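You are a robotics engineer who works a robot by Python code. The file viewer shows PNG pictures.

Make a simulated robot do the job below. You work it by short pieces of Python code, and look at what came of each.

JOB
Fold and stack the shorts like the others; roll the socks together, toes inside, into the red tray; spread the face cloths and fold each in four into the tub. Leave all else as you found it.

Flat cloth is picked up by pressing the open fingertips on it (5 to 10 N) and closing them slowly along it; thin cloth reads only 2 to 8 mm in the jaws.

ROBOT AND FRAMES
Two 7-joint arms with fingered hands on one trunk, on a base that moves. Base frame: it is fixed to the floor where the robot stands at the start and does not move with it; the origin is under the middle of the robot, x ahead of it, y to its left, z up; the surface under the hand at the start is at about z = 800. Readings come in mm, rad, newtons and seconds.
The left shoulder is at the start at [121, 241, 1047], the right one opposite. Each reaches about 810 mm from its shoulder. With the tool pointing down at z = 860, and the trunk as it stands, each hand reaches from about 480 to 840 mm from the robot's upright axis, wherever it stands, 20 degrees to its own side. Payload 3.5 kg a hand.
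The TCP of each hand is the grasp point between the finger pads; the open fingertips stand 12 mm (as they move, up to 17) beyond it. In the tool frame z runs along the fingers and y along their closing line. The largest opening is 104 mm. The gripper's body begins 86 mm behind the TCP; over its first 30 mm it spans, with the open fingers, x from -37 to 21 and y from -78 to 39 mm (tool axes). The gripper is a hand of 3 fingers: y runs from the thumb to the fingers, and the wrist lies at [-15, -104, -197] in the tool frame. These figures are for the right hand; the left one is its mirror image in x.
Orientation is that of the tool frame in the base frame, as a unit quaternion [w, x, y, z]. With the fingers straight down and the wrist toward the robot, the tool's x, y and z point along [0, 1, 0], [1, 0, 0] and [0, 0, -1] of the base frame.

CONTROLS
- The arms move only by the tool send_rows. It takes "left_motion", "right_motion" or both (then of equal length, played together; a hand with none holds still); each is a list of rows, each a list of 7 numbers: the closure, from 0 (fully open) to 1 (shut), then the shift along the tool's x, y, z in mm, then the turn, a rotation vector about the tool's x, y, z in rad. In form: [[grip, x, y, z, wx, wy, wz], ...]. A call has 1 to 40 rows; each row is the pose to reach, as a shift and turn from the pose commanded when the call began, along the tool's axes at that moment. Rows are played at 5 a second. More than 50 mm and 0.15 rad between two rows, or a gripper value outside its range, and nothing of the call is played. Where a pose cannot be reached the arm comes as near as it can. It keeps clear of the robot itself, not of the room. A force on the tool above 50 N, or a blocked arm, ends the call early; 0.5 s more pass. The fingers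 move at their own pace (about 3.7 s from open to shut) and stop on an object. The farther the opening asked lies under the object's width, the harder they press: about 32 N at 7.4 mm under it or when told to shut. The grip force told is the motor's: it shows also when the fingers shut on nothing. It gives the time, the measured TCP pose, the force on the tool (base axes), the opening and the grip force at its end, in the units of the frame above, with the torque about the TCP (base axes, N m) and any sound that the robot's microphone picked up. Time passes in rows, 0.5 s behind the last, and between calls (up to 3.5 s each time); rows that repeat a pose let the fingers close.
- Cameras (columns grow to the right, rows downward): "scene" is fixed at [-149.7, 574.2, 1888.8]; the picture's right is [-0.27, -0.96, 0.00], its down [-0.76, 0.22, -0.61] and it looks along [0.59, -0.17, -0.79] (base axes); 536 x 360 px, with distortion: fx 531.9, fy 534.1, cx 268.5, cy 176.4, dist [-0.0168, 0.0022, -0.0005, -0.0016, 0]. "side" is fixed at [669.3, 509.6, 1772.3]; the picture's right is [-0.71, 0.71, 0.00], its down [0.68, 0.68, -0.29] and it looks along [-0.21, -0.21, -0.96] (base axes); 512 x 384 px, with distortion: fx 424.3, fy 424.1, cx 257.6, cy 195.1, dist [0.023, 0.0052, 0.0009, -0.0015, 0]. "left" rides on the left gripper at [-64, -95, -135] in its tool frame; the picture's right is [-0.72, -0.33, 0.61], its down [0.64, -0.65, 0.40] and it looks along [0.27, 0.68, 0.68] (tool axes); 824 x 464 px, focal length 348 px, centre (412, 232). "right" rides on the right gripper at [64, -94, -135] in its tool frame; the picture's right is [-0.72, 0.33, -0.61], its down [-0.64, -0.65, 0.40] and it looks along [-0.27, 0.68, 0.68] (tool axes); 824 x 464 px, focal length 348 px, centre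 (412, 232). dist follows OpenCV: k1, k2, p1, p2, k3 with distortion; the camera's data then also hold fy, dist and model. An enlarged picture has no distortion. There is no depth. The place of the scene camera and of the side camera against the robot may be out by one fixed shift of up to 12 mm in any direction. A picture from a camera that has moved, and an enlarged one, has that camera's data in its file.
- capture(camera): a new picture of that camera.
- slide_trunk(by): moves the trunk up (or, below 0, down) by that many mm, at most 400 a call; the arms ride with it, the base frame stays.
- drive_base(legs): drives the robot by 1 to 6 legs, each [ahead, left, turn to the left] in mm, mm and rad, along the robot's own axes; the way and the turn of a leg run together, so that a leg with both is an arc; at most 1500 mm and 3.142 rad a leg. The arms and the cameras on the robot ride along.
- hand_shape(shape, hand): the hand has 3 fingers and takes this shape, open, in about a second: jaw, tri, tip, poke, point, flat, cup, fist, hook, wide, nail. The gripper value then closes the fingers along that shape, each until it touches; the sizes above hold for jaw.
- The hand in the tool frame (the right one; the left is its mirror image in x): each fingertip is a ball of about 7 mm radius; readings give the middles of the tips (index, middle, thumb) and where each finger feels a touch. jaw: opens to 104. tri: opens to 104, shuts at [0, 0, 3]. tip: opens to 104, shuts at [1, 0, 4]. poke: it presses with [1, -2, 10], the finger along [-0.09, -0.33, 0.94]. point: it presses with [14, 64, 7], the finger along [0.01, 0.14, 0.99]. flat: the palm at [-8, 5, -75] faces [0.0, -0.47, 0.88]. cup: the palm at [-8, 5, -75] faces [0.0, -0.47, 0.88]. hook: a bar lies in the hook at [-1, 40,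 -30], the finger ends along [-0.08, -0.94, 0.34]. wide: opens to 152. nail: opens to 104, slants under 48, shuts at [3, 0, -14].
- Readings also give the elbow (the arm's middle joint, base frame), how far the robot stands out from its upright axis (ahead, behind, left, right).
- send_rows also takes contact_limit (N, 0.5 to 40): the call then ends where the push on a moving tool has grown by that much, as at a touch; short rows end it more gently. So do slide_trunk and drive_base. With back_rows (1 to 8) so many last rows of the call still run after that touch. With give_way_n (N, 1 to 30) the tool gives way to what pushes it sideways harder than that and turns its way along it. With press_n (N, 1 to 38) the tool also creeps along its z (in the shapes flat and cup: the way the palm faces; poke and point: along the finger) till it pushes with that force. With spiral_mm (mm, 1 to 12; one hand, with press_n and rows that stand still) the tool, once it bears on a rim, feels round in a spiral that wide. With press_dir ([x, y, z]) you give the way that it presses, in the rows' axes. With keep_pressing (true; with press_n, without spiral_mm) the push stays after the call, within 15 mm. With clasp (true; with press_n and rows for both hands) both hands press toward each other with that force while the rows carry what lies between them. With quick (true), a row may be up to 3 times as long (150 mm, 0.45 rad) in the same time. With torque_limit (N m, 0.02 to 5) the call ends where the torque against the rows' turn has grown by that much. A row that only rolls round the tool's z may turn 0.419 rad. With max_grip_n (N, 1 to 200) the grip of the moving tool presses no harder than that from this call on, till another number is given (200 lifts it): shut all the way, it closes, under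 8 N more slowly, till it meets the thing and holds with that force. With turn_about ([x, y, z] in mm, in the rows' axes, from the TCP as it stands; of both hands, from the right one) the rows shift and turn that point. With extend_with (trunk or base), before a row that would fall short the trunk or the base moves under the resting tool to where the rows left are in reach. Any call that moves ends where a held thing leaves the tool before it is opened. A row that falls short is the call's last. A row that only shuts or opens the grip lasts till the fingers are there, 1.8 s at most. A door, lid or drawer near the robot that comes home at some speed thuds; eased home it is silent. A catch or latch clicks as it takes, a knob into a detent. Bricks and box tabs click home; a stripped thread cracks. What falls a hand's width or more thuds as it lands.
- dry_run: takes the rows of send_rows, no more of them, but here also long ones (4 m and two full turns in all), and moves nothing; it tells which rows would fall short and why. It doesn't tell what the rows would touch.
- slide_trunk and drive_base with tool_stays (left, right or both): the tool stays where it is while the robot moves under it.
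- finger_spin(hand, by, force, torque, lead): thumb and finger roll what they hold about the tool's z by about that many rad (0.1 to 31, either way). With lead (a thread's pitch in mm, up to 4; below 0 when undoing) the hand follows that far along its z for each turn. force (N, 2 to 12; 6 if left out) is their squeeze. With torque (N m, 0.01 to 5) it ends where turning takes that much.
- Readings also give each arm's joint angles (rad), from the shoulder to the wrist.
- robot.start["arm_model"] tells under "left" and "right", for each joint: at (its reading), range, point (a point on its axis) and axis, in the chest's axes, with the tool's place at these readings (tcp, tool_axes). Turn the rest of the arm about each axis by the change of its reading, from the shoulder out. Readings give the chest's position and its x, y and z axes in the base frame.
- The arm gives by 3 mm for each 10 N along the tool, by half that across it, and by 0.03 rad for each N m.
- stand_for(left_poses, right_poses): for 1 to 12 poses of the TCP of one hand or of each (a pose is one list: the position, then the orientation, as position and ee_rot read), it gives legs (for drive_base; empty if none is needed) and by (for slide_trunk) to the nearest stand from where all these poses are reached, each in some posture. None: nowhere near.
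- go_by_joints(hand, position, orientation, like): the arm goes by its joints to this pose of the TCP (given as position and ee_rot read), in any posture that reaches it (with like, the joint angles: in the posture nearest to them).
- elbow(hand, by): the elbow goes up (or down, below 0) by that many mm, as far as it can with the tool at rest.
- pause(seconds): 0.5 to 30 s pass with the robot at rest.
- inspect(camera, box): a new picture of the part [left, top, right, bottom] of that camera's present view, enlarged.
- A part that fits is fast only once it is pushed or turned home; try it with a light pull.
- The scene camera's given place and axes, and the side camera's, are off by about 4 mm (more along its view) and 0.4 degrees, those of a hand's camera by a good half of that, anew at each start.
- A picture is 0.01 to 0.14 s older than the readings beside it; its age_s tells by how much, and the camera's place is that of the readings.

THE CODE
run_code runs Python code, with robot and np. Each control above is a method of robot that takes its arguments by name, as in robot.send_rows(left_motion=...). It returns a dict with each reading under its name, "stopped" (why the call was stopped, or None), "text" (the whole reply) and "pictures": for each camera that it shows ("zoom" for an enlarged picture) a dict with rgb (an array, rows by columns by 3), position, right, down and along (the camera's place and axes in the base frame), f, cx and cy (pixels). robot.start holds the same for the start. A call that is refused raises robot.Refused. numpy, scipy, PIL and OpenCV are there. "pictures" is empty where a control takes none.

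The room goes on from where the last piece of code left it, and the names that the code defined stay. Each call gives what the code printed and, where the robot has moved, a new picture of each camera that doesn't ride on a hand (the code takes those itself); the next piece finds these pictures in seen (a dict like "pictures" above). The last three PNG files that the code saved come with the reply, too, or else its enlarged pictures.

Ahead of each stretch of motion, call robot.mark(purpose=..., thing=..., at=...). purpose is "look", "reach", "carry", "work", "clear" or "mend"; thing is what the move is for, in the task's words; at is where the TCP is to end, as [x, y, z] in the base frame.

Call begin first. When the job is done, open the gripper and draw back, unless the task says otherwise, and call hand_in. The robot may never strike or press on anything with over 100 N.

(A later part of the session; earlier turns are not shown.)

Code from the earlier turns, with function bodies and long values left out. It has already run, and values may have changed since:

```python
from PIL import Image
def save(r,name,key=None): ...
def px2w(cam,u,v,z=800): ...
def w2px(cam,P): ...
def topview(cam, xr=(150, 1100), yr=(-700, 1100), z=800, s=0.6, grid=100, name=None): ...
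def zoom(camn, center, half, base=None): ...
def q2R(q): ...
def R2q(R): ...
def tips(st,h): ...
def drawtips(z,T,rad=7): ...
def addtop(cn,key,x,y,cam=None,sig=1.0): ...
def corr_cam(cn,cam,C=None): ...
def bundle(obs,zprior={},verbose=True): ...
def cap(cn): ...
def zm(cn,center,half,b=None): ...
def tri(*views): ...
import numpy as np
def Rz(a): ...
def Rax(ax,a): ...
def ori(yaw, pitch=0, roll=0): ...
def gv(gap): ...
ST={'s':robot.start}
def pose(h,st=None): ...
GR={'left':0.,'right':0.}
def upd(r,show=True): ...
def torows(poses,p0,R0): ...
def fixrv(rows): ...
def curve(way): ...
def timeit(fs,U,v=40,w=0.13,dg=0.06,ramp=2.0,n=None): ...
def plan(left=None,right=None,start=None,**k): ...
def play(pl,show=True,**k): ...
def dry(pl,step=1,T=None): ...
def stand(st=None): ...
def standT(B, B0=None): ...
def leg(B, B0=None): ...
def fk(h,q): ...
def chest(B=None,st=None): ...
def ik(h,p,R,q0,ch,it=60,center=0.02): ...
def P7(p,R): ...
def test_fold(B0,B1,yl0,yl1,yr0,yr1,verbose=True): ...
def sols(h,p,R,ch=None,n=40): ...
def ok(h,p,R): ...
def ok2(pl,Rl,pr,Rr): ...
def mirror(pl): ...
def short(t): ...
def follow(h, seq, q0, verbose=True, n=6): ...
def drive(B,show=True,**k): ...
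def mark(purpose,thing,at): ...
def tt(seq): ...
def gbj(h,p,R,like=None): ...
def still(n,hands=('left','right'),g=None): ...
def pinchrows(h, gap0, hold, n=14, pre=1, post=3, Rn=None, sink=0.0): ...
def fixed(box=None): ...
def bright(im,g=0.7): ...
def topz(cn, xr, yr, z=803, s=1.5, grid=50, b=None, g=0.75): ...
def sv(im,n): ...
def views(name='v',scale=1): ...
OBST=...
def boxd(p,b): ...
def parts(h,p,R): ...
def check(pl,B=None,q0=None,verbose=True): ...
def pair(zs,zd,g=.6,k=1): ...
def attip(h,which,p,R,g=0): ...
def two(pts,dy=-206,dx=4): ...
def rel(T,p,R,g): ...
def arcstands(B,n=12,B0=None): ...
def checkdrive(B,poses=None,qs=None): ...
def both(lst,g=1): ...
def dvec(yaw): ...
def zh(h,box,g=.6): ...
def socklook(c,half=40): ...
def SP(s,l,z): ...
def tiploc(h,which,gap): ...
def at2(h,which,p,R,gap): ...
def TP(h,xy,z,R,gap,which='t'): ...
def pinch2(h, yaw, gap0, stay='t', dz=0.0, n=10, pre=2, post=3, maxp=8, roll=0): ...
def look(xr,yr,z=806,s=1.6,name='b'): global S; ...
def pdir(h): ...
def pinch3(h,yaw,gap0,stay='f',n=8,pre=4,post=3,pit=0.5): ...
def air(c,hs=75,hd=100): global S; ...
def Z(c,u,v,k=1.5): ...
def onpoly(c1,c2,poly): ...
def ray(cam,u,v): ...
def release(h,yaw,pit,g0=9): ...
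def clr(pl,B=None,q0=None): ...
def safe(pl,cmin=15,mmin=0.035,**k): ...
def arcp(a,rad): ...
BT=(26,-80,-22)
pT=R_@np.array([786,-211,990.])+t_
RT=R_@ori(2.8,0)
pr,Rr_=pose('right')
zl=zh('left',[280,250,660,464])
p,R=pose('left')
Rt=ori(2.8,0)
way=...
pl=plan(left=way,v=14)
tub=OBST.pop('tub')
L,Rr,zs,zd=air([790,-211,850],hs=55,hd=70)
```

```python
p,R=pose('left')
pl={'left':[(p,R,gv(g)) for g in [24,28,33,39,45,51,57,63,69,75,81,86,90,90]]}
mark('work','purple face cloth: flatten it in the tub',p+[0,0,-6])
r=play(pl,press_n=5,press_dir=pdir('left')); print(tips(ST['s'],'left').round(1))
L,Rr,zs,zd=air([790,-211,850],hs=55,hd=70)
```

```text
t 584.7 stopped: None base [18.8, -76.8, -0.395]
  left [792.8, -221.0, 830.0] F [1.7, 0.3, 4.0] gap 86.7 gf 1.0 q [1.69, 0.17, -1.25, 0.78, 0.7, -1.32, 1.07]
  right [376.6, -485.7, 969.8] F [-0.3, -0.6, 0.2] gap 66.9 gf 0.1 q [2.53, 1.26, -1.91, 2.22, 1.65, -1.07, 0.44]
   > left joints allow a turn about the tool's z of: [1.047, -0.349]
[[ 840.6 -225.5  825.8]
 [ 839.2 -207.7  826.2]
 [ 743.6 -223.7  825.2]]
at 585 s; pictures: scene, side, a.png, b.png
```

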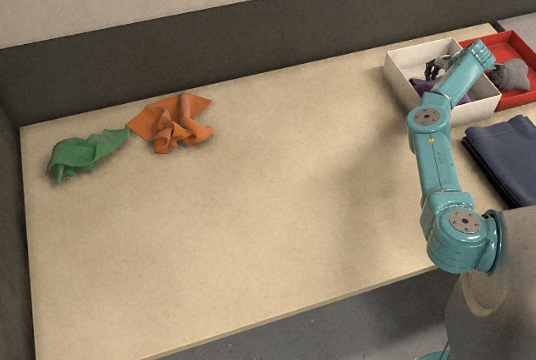

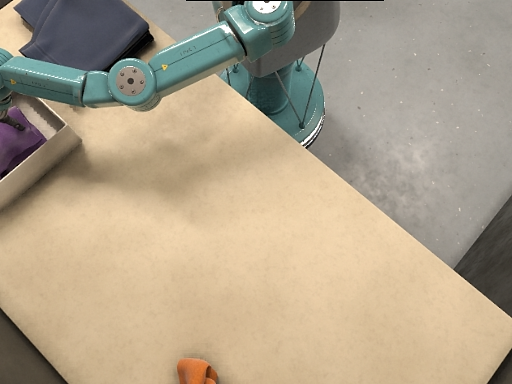

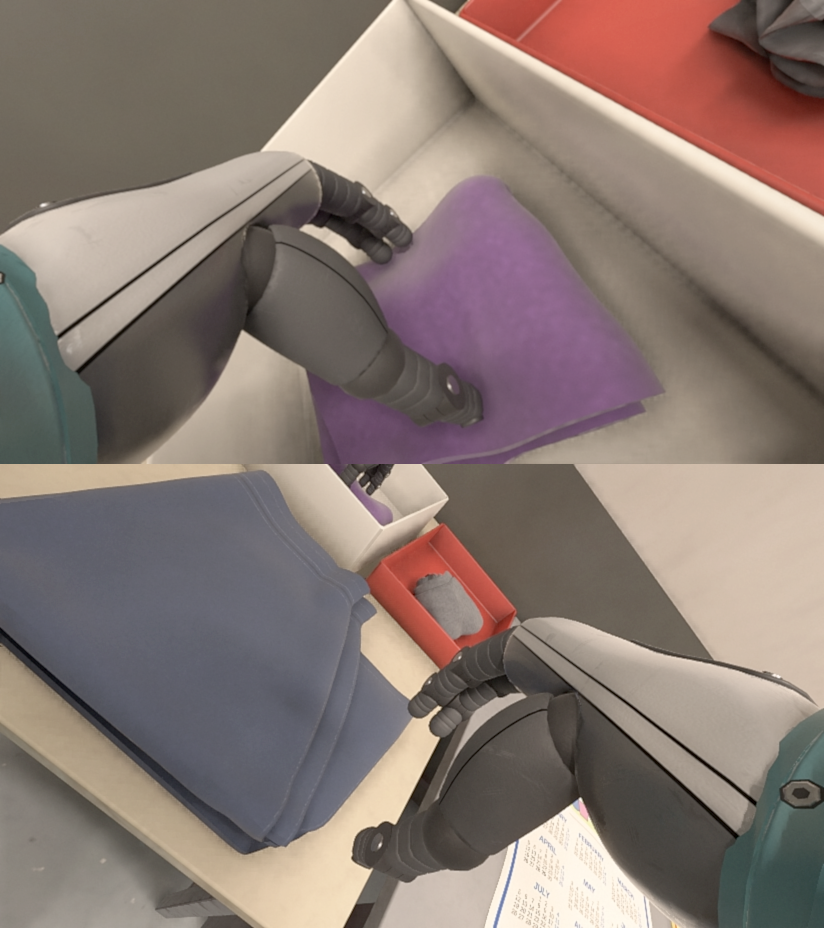

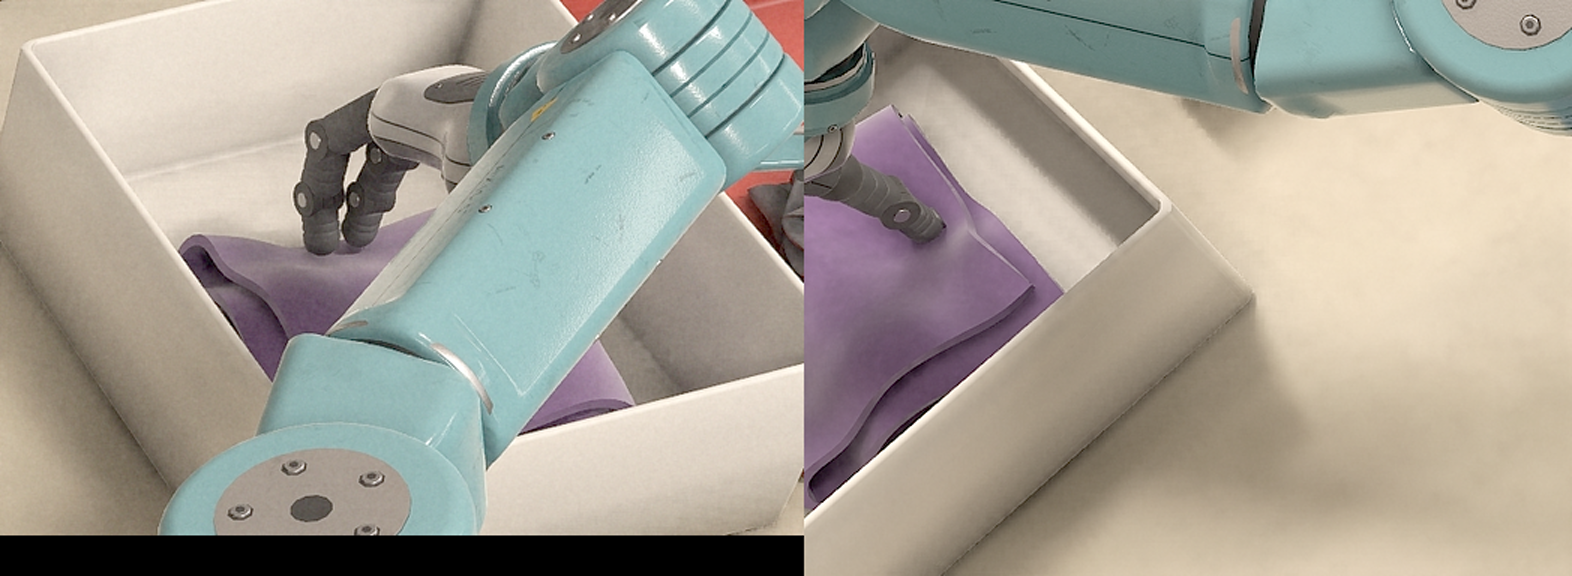

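```python
p,R=pose('left')
pl=plan(left=[(p+[0,0,30],R,gv(88)),(p+[-6,4,100],R,gv(80))],v=22)
mark('clear','purple face cloth',pl['left'][-1][0]); r=safe(pl,cmin=5)
L,Rr,zs,zd=air([790,-211,850],hs=55,hd=70)
sv(topz('left',(680,910),(-320,-100),z=815,s=3,grid=25),'c.png')
```

```text
t 586.6 stopped: None base [18.8, -76.8, -0.395]
  left [787.4, -217.4, 928.1] F [0.7, 0.7, 0.0] gap 81.0 gf 0.1 q [1.83, 0.17, -1.18, 0.82, 0.74, -1.49, 1.0]
  right [376.9, -485.7, 969.7] F [-0.3, -0.5, 0.3] gap 66.9 gf 0.0 q [2.53, 1.26, -1.91, 2.22, 1.65, -1.07, 0.44]
   > left joints allow a turn about the tool's z of: [1.222, -0.349]
at 587 s; pictures: scene, side, a.png, b.png, c.png
```

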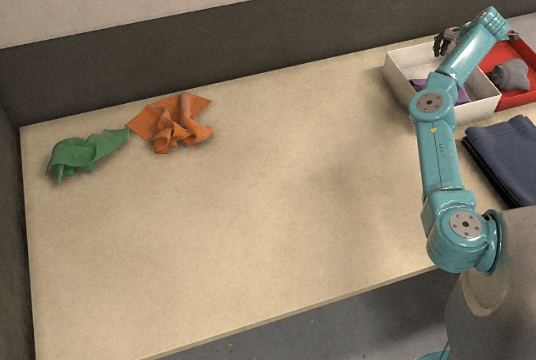

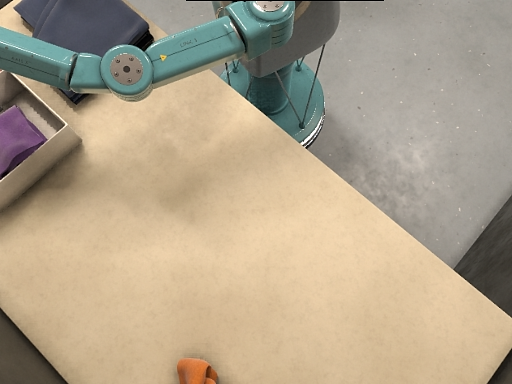

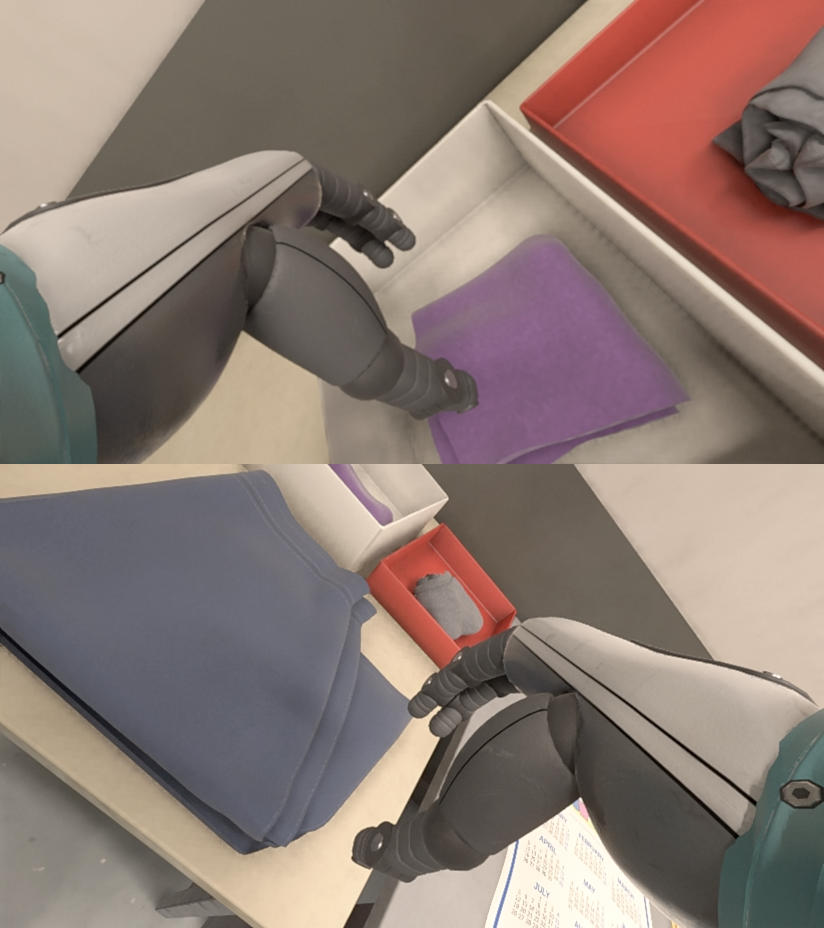

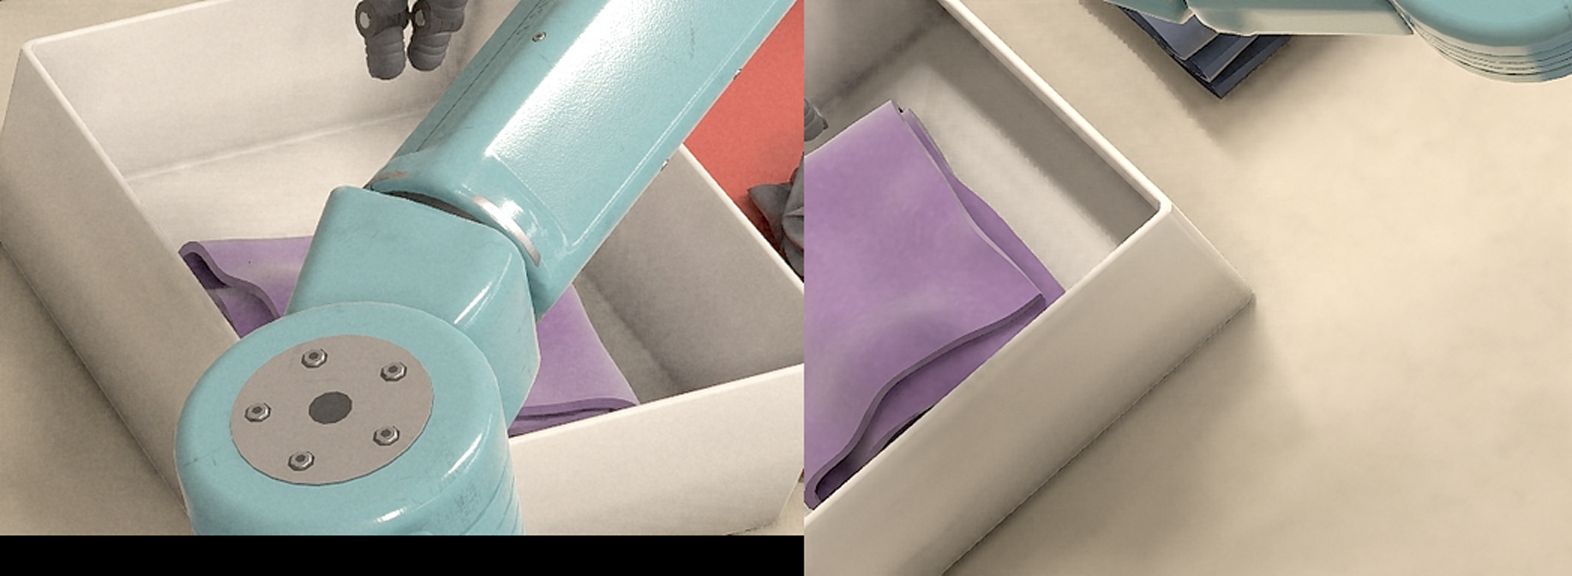

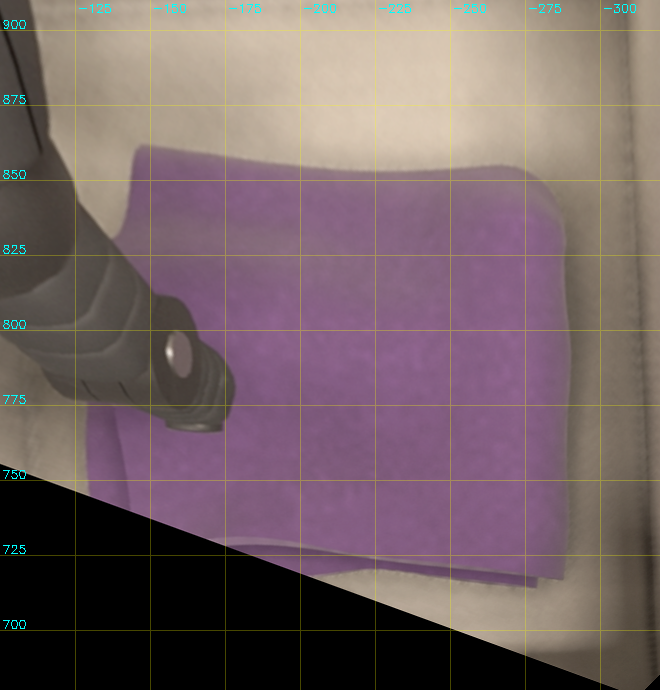

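```python
zr=zh('right',[310,0,450,79]); zl=zh('left',[390,200,720,464])
sv(np.hstack([np.array(Image.fromarray(bright(zr['rgb'],.7)).resize((900,510))),np.array(Image.fromarray(bright(zl['rgb'],.7)).resize((900,510)))]),'a.png')
zs=zm('scene',[850,560,815],55); zs2=zm('scene',[840,780,815],55)
sv(pair(zs,zs2,k=1.7),'b.png')
sv(topz('scene',(700,1000),(380,930),z=806,s=2.6,grid=50,g=.7),'c.png')
```

```text
at 587 s; pictures: a.png, b.png, c.png
```

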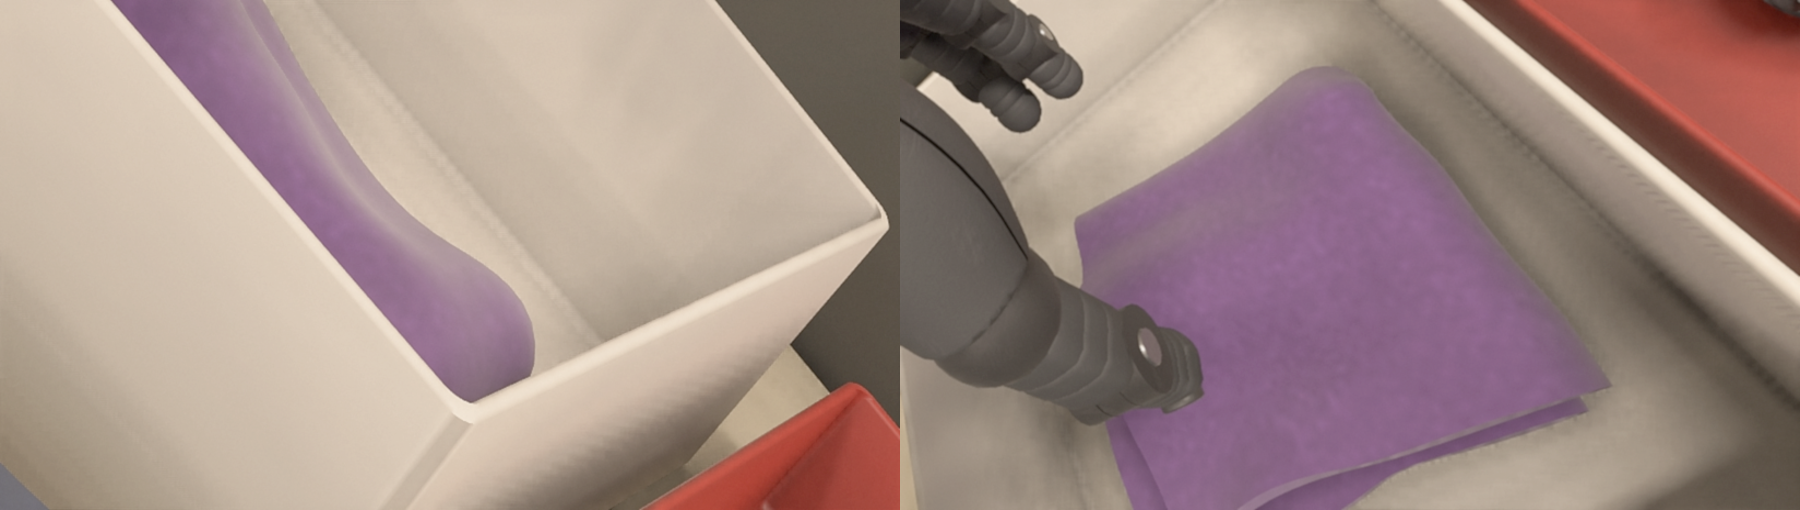

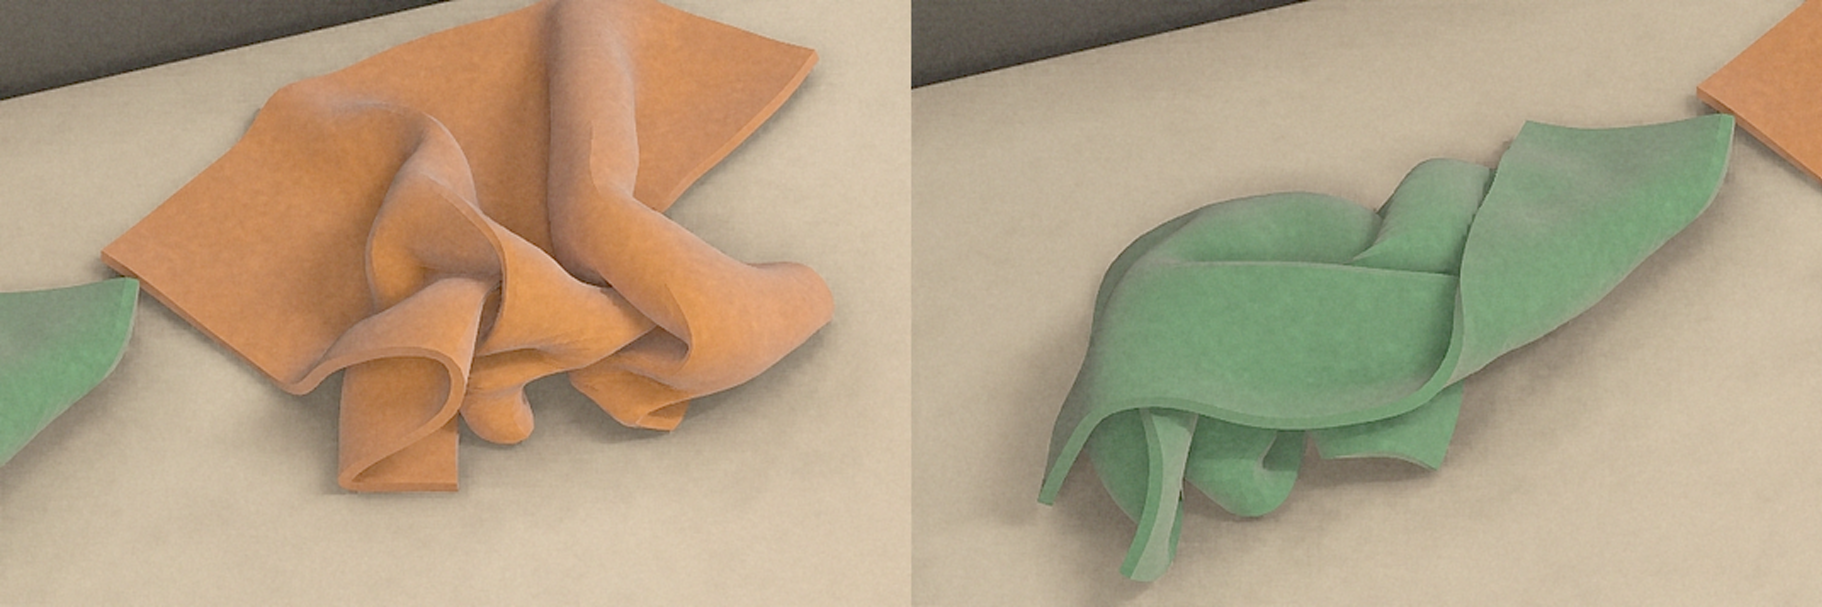

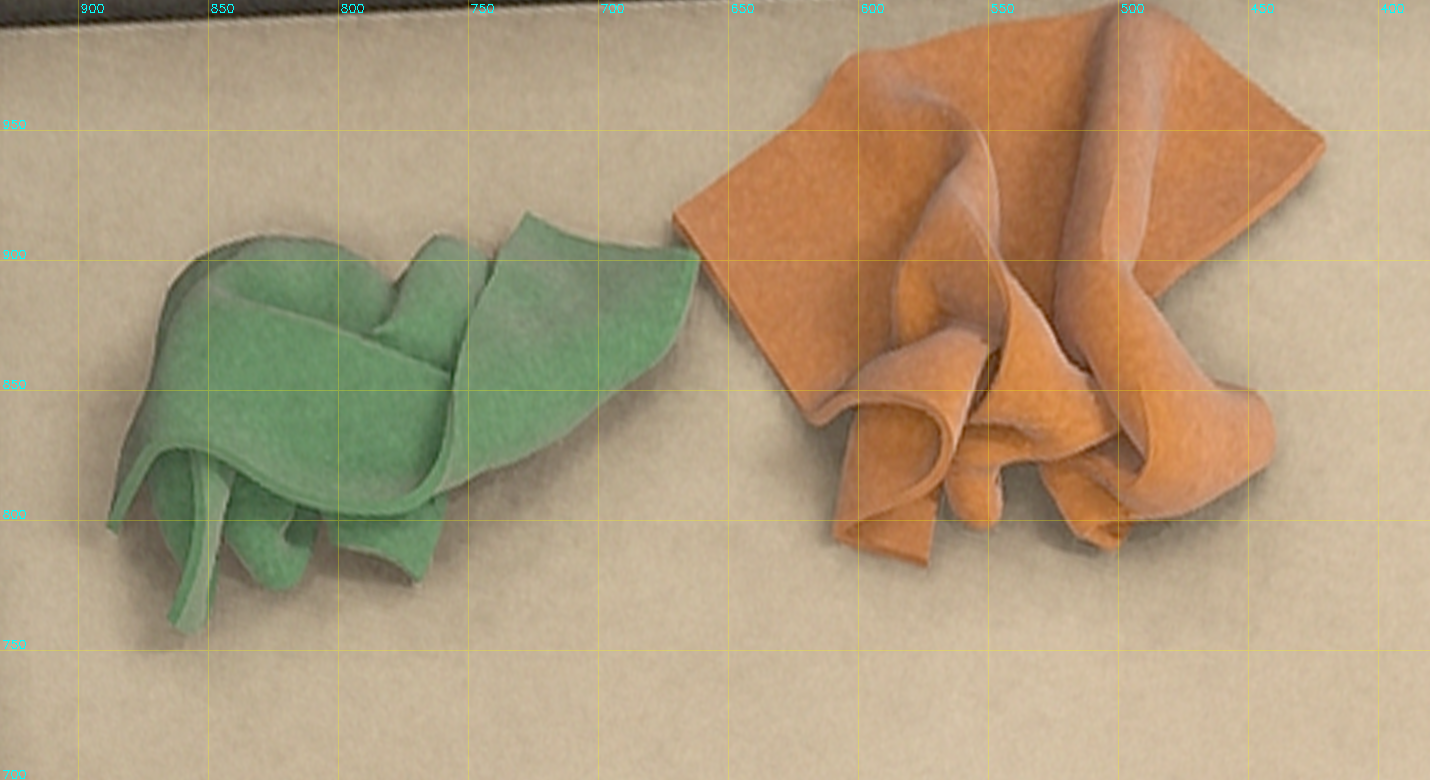

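```python
for k in ['tubN','tubF','tubL','tubR']: WALLS=globals().setdefault('WALLS',{}); WALLS[k]=OBST.pop(k)
OBST['tub']=tub
BW=(20,215,0)
checkdrive(BW)
mark('reach','orange face cloth',[795,580,815])
r=drive(BW)
L,Rr=views('a')
```

```text
drive clearance (16, 'left', 'tcp', 'tub') base x max (edge-corrected) 38
t 588.9 stopped: None base [25.2, 225.8, -0.014]
  left [787.8, 374.9, 927.9] F [0.7, 0.8, -0.8] gap 80.0 gf 0.0 q [1.83, 0.17, -1.18, 0.82, 0.73, -1.49, 1.0]
  right [506.0, -26.3, 969.9] F [0.6, -0.1, 0.3] gap 66.9 gf 0.0 q [2.53, 1.26, -1.91, 2.22, 1.65, -1.07, 0.44]
at 589 s; pictures: scene, side, a.png
```

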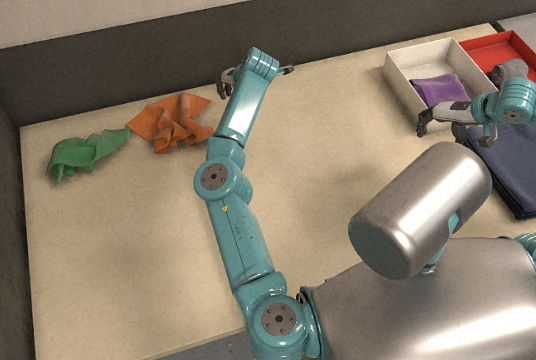

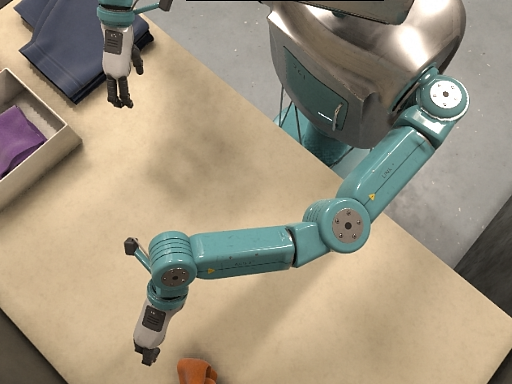

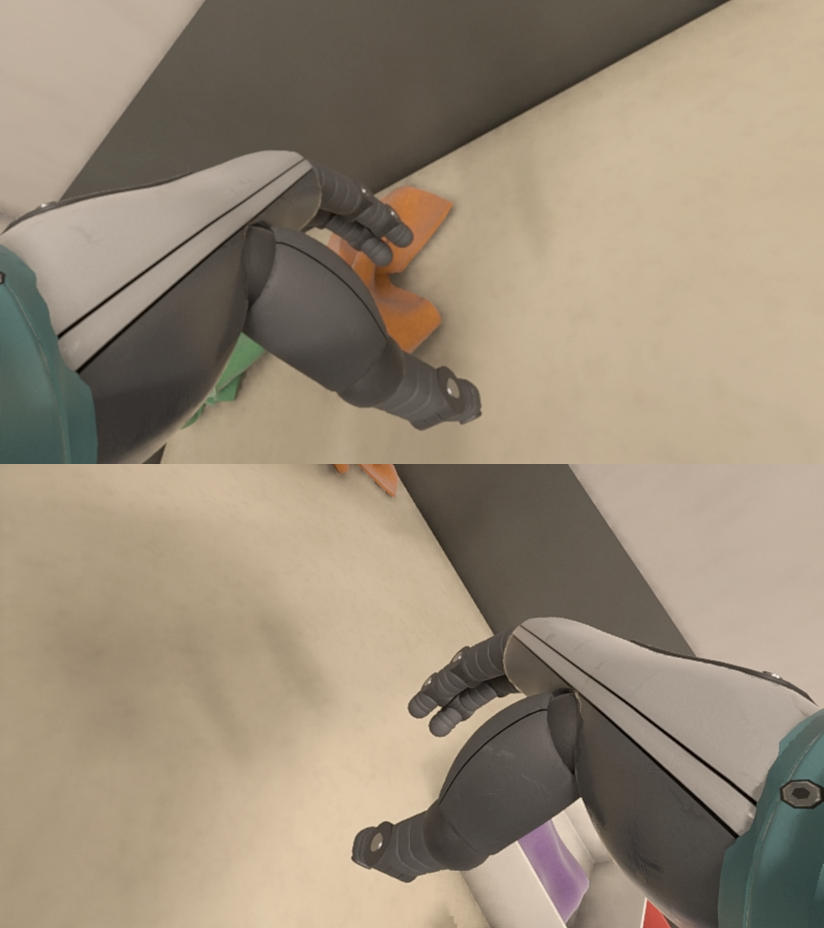

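```python
Rd=ori(-32,30)
way=[(np.array([765,480,925.]),ori(-5,14),gv(45)),TP('left',(750,585),880,ori(-28,27),12),TP('left',(762,598),842,Rd,10)]
pl=plan(left=way); check(pl); mark('reach','orange face cloth: near corner',[797,579,818]); r=safe(pl)
L=cap('left'); zl=zh('left',[300,100,640,400]); zs=zm('scene',[800,580,815],30); zt=zm('scene',[790,-211,830],45)
sv(np.hstack([np.array(Image.fromarray(bright(zl['rgb'],.7)).resize((1000,563))),np.array(Image.fromarray(bright(zs['rgb'],.7)).resize((838,563)))]),'b.png'); sv(bright(zt['rgb'],.7),'a.png'); print(zl['rgb'].shape,zs['rgb'].shape)
```

```text
left clearance (87, 'palm', 'table', 13) joint margin (np.float64(0.52), 6, 0) ikerr 0 q_end [ 1.3   0.87 -0.79  1.    1.94 -0.74 -0.94]
t 592.2 stopped: None base [25.1, 226.3, -0.014]
  left [769.3, 593.3, 849.6] F [-0.3, 1.5, -0.6] gap 8.7 gf 0.0 q [1.28, 0.86, -0.74, 1.0, 1.9, -0.76, -0.92]
  right [506.0, -26.0, 969.8] F [0.6, -0.4, -0.4] gap 66.9 gf 0.1 q [2.53, 1.26, -1.91, 2.22, 1.65, -1.07, 0.44]
   > left joints allow a turn about the tool's z of: [0.349, -0.175]
(464, 824, 3) (357, 536, 3)
at 592 s; pictures: scene, side, b.png, a.png
```

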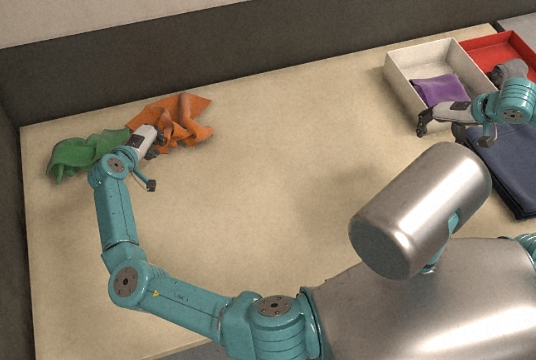

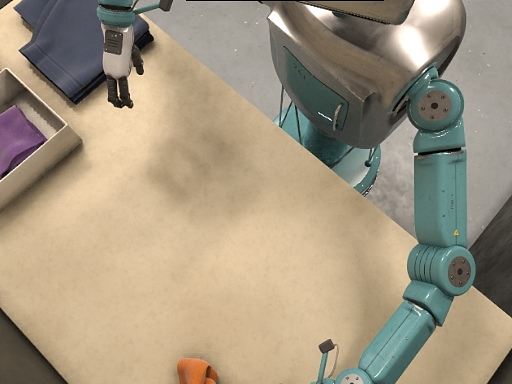

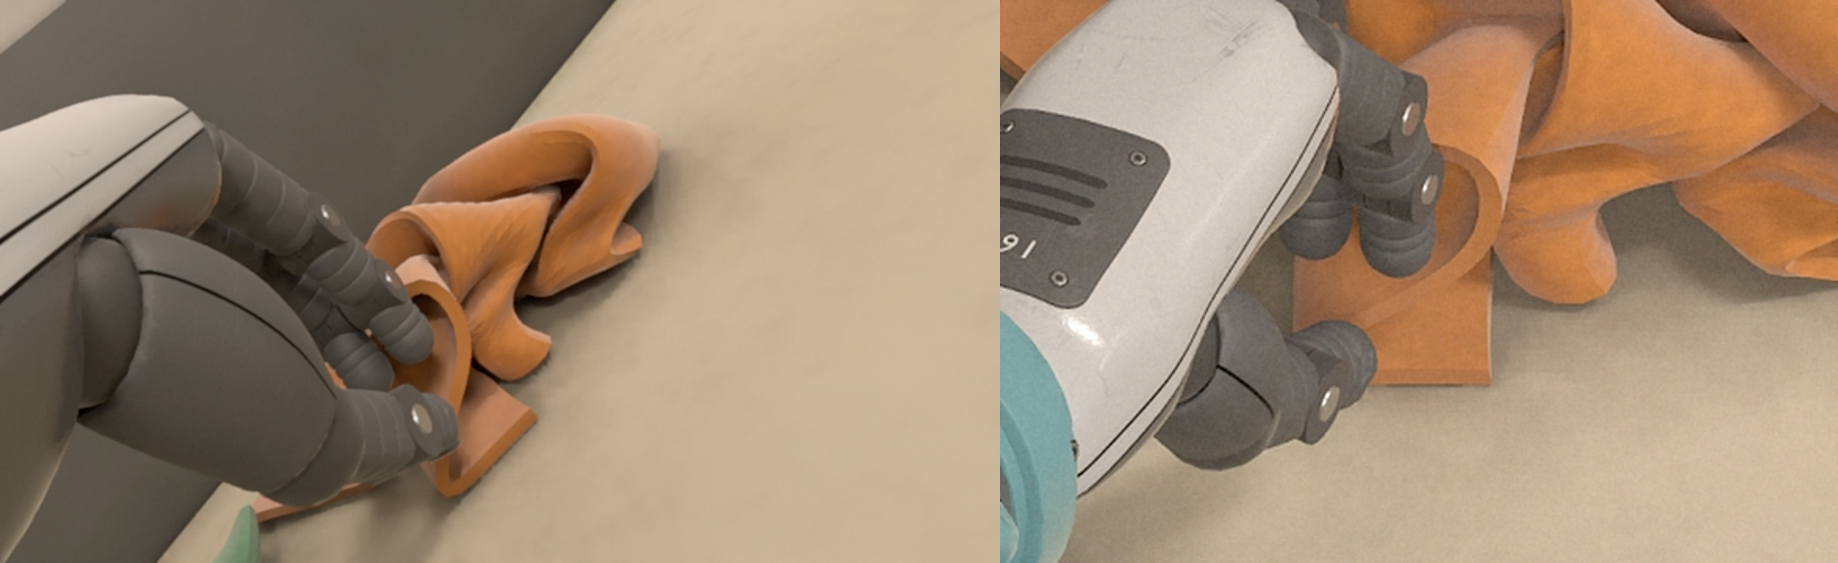

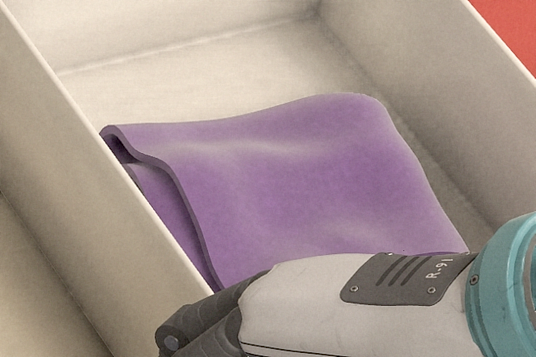

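```python
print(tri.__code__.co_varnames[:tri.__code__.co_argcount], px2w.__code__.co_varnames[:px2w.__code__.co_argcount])
kl=824/1000; ks=536/838
def T2(a,b): return tri(zl,(a[0]*kl,a[1]*kl),zs,(b[0]*ks,b[1]*ks))
try:
    for nm,a,b in [('R',(537,418),(490,378)),('C',(470,345),(503,215)),('top',(420,283),(450,147)),('bump',(520,380),(580,300))]: print(nm,T2(a,b))
except Exception as e: print('err',e)
for nm,a in [('R',(537,418)),('Lfold',(450,495)),('edge',(480,370)),('P',(258,522))]: print(nm,px2w(zl,(a[0]*kl,a[1]*kl),803))
print(tips(ST['s'],'left').round(1))
```

```text
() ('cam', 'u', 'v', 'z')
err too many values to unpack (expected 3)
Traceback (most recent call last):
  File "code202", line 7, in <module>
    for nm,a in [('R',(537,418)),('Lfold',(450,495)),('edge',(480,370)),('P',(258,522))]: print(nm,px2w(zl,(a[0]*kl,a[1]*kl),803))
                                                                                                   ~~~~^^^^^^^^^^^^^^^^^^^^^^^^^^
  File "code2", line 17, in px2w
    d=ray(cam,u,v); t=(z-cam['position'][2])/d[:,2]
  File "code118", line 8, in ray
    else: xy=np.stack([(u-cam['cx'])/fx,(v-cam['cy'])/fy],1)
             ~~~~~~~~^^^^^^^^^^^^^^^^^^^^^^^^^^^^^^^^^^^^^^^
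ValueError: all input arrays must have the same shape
at 592 s; pictures: none, as the robot has not moved
```

```python
def T2(a,b): return tri((zl,a[0]*kl,a[1]*kl),(zs,b[0]*ks,b[1]*ks))
for nm,a,b in [('R',(537,418),(490,378)),('C',(470,345),(503,215)),('top',(420,283),(450,147)),('bump',(520,380),(580,300))]: print(nm,T2(a,b))
for nm,a in [('R',(537,418)),('Lfold',(450,495)),('edge',(480,370)),('P',(258,522))]: print(nm,px2w(zl,a[0]*kl,a[1]*kl,803))
print(tips(ST['s'],'left').round(1))
```

```text
R (array([785.5, 572.8, 800.6]), [0.3, 0.3])
C (array([806.7, 564.4, 823.3]), [0.7, 0.7])
top (array([792.9, 568.3, 857.7]), [2.8, 2.8])
bump (array([808.7, 556.5, 796. ]), [4.8, 4.8])
R [781.56957279 573.47887227 803.        ]
Lfold [795.99515143 607.47055085 803.        ]
edge [829.69926787 563.31286696 803.        ]
P [912.33835595 666.84817204 803.        ]
[[776.9 581.3 852. ]
 [785.5 595.8 851.6]
 [760.9 599.  840.9]]
at 592 s; pictures: none, as the robot has not moved
```

```python
Rd=ori(-32,40)
pl=plan(left=[TP('left',(785,584),826,Rd,12),TP('left',(793.5,580.5),817,Rd,12)],v=14); check(pl)
A=np.array([793.5,580.5]); Bq=np.array([532,108.])
N=30; ss=np.linspace(0,1,N+1)[1:]; ss=np.interp(ss,[0,.07,.14,.9,1],[0,.02,.07,.95,1])
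drag=[TP('left',A,817,Rd,12)]*4+[TP('left',A+(Bq-A)*s_,817,ori(-32-3*s_,40-16*s_),12) for s_ in ss]
check({'left':[(p-[0,0,5],R,g) for p,R,g in drag]})
```

```text
left clearance (42, 'cam', 'table', 5) joint margin (np.float64(0.74), 4, 5) ikerr 0 q_end [ 1.22  0.68 -0.57  0.77  2.07 -0.74 -1.3 ]
left clearance (-31, 'elbow', 'table', 33) joint margin (np.float64(0.47), 4, 26) ikerr 0 q_end [ 0.99  0.09 -1.09  1.97  0.06 -1.32  0.72]
at 592 s; pictures: none, as the robot has not moved
```

```python
for yE,pE in[(-35,16),(-45,16),(-55,18),(-45,10)]:
    drag=[TP('left',A,817,Rd,12)]*4+[TP('left',A+(Bq-A)*s_,817,ori(-32+(yE+32)*s_,np.interp(s_,[0,.1,.6,1],[40,38,pE+3,pE])),12) for s_ in ss]
    print(yE,pE); check({'left':[(p-[0,0,5],R,g) for p,R,g in drag]})
print(ST['s']['left_elbow'])
```

```text
-35 16
left clearance (26, 'elbow', 'table', 31) joint margin (np.float64(0.52), 2, 33) ikerr 0 q_end [ 1.25  0.12 -1.24  1.9   0.31 -1.38  0.9 ]
-45 16
left clearance (37, 'cam', 'table', 0) joint margin (np.float64(0.58), 4, 26) ikerr 0 q_end [ 1.29  0.19 -1.25  1.89  0.46 -1.21  0.76]
-55 18
left clearance (37, 'cam', 'table', 0) joint margin (np.float64(0.6), 4, 27) ikerr 0 q_end [ 1.3   0.25 -1.24  1.87  0.61 -1.04  0.58]
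-45 10
left clearance (37, 'cam', 'table', 0) joint margin (np.float64(0.56), 2, 33) ikerr 0 q_end [ 1.41  0.16 -1.3   1.82  0.61 -1.24  0.79]
[339.0, 674.0, 955.0]
at 592 s; pictures: none, as the robot has not moved
```

```python
mark('reach','orange face cloth: near corner',[800,576,820])
r=safe(pl); print(tips(ST['s'],'left').round(1))
zl=zh('left',[300,180,640,440]); sv(bright(zl['rgb'],.7),'a.png')
```

```text
t 593.7 stopped: None base [25.1, 226.3, -0.014]
  left [800.9, 576.3, 828.1] F [-0.7, 1.6, -1.5] gap 9.9 gf 0.0 q [1.22, 0.68, -0.56, 0.77, 2.05, -0.74, -1.29]
  right [506.0, -26.0, 969.8] F [0.4, -0.3, -0.2] gap 66.9 gf 0.0 q [2.53, 1.26, -1.91, 2.22, 1.65, -1.07, 0.44]
   > left joints allow a turn about the tool's z of: [0.175, -0.349]
[[807.9 564.6 832.6]
 [818.  578.9 833.9]
 [793.4 580.8 817.1]]
at 594 s; pictures: scene, side, a.png
```

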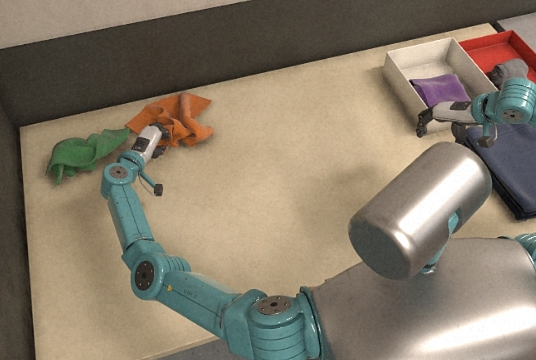

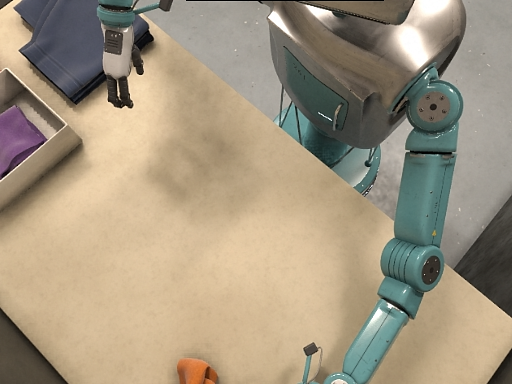

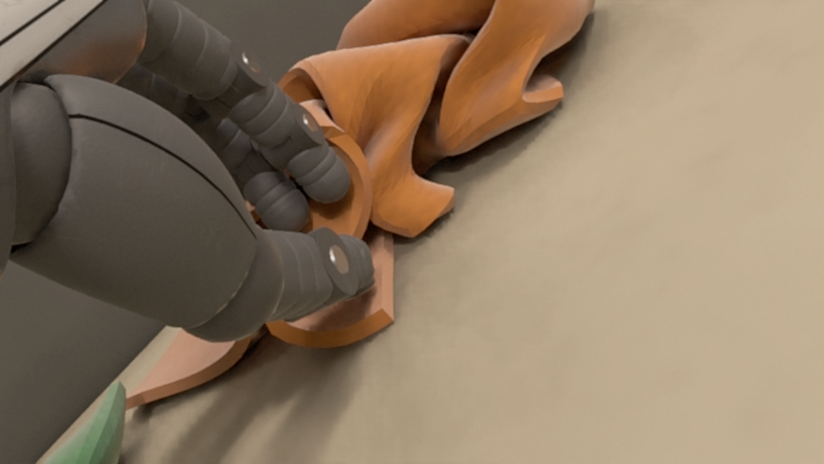

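```python
for nm,a in [('R',(393,318)),('edge2',(392,240)),('e1',(340,343)),('e0',(275,335))]: print(nm,px2w(zl,a[0],a[1],803),px2w(zl,a[0],a[1],810))
t=tips(ST['s'],'left')[2]; print(w2px(zl,[t,[t[0],t[1],805]]))
zs=zm('scene',[800,580,815],30); sv(np.array(Image.fromarray(bright(zs['rgb'],.7)).resize((838,563))),'b.png')
```

```text
R [782.16752729 584.59727824 803.        ] [766.76178199 586.73980646 810.        ]
edge2 [818.99215995 562.66050952 803.        ] [799.82056285 567.04638991 810.        ]
e1 [797.28981768 597.33580527 803.        ] [780.33759926 598.17563469 810.        ]
e0 [842.88443633 608.35325086 803.        ] [821.26950809 608.06638698 810.        ]
[[350.43285654 261.10429941]
 [380.78126355 292.90983857]]
at 594 s; pictures: b.png
```

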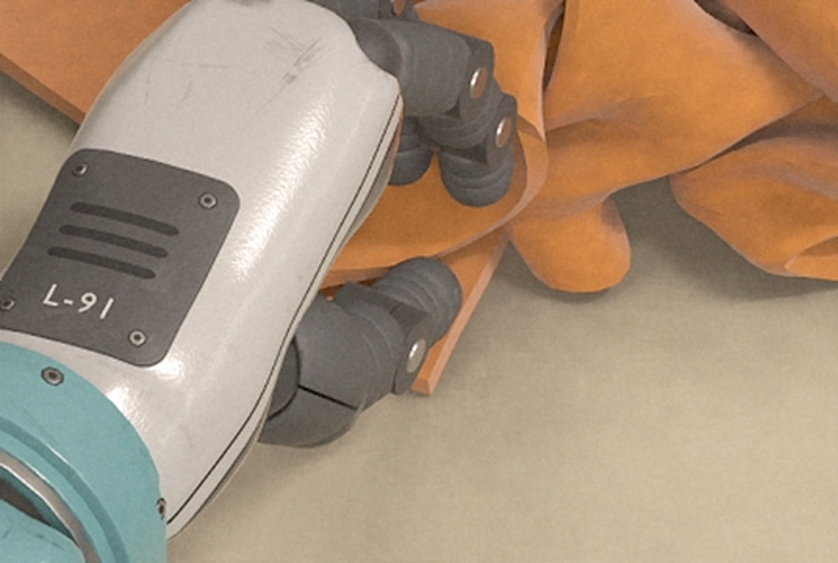

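```python
A=np.array([795.0,587.0]); yE,pE=-45,15
drag=[TP('left',A,817,Rd,12)]*5+[TP('left',A+(Bq-A)*s_,817,ori(-32+(yE+32)*s_,np.interp(s_,[0,.1,.6,1],[40,38,pE+3,pE])),12) for s_ in ss]
mark('work','orange face cloth: draw it out by its corner',drag[-1][0]-[0,0,5])
r=safe({'left':drag},press_n=4.5,press_dir=pdir('left'))
look((420,900),(0,520),z=806,s=1.5,name='c'); L,Rr=views('a')
```

```text
t 601.1 stopped: None base [25.1, 226.3, -0.014]
  left [540.0, 100.1, 813.5] F [1.7, 3.3, 10.0] gap 6.9 gf 0.5 q [1.18, 0.14, -1.14, 1.88, 0.42, -1.26, 0.64]
  right [505.6, -25.8, 970.1] F [0.4, -0.6, -0.4] gap 66.9 gf 0.0 q [2.53, 1.26, -1.91, 2.22, 1.65, -1.07, 0.44]
   > left joints allow a turn about the tool's z of: [2.443, -1.222]
at 601 s; pictures: scene, side, c.png, a.png
```

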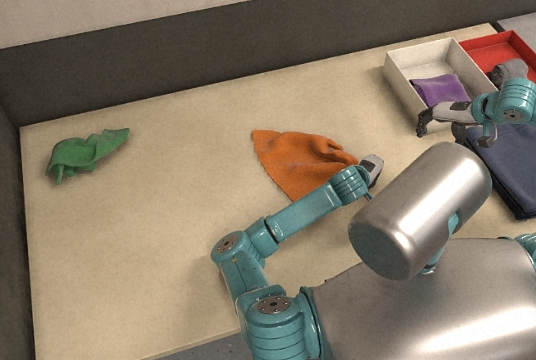

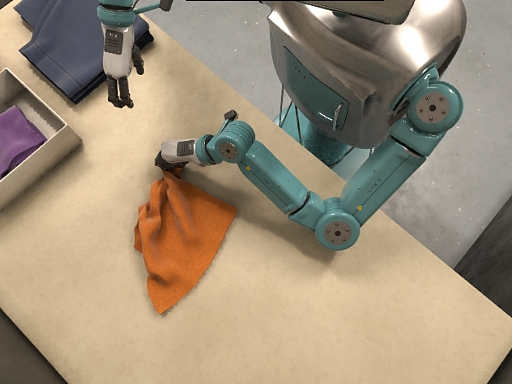

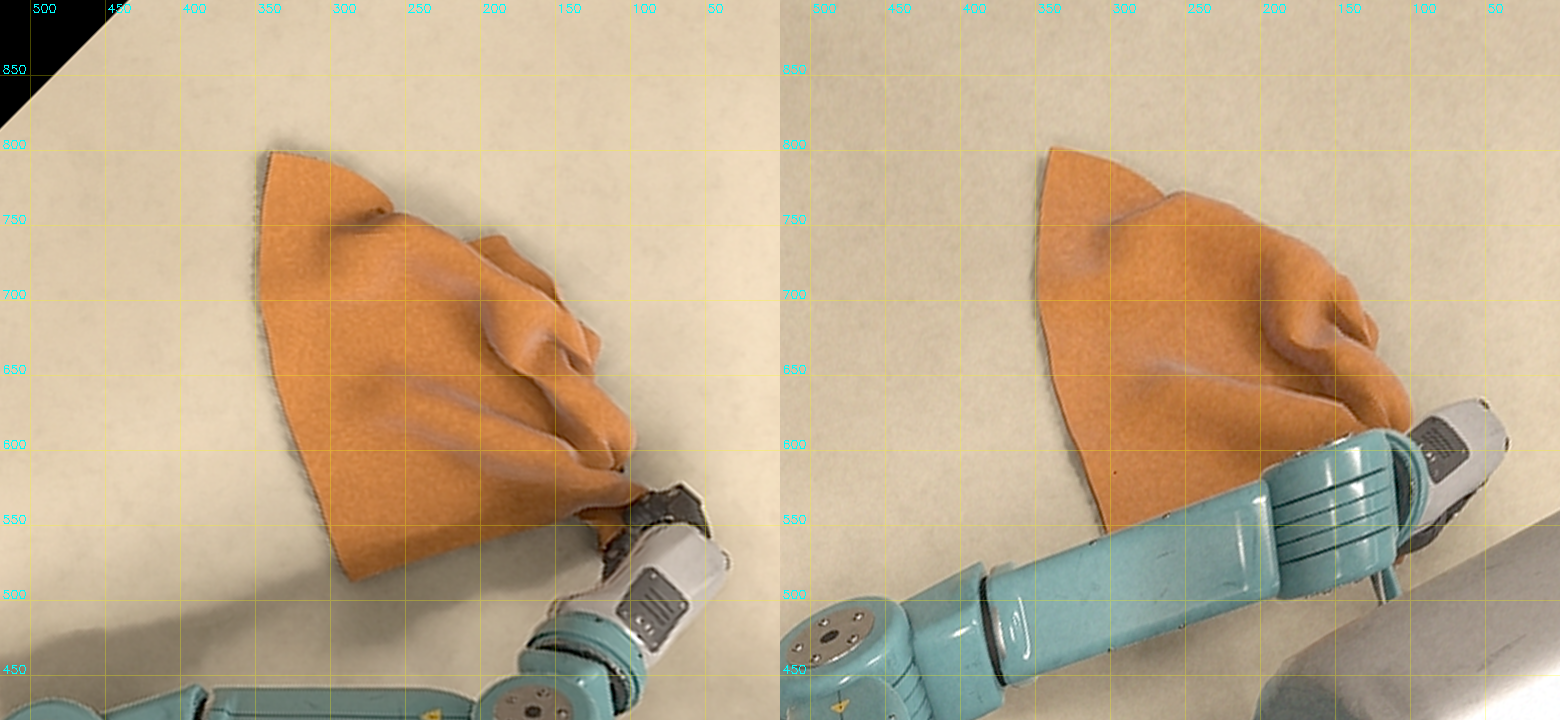

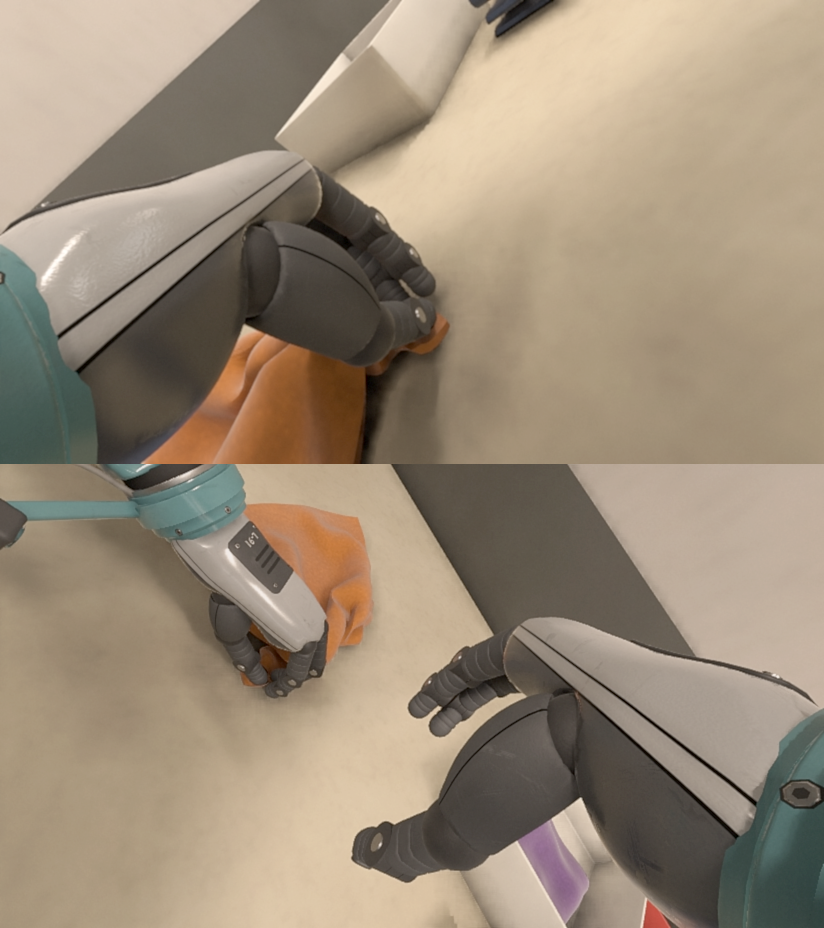

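```python
zr=zh('right',[170,100,400,260]); zd=zm('side',[550,120,820],45)
sv(np.hstack([np.array(Image.fromarray(bright(zr['rgb'],.7)).resize((1000,563))),np.array(Image.fromarray(bright(zd['rgb'],.7)).resize((750,563)))]),'b.png'); print(tips(ST['s'],'left').round(1))
```

```text
[[543.5  88.7 812.4]
 [554.1 101.3 812.4]
 [537.2 105.3 811.6]]
at 601 s; pictures: b.png
```

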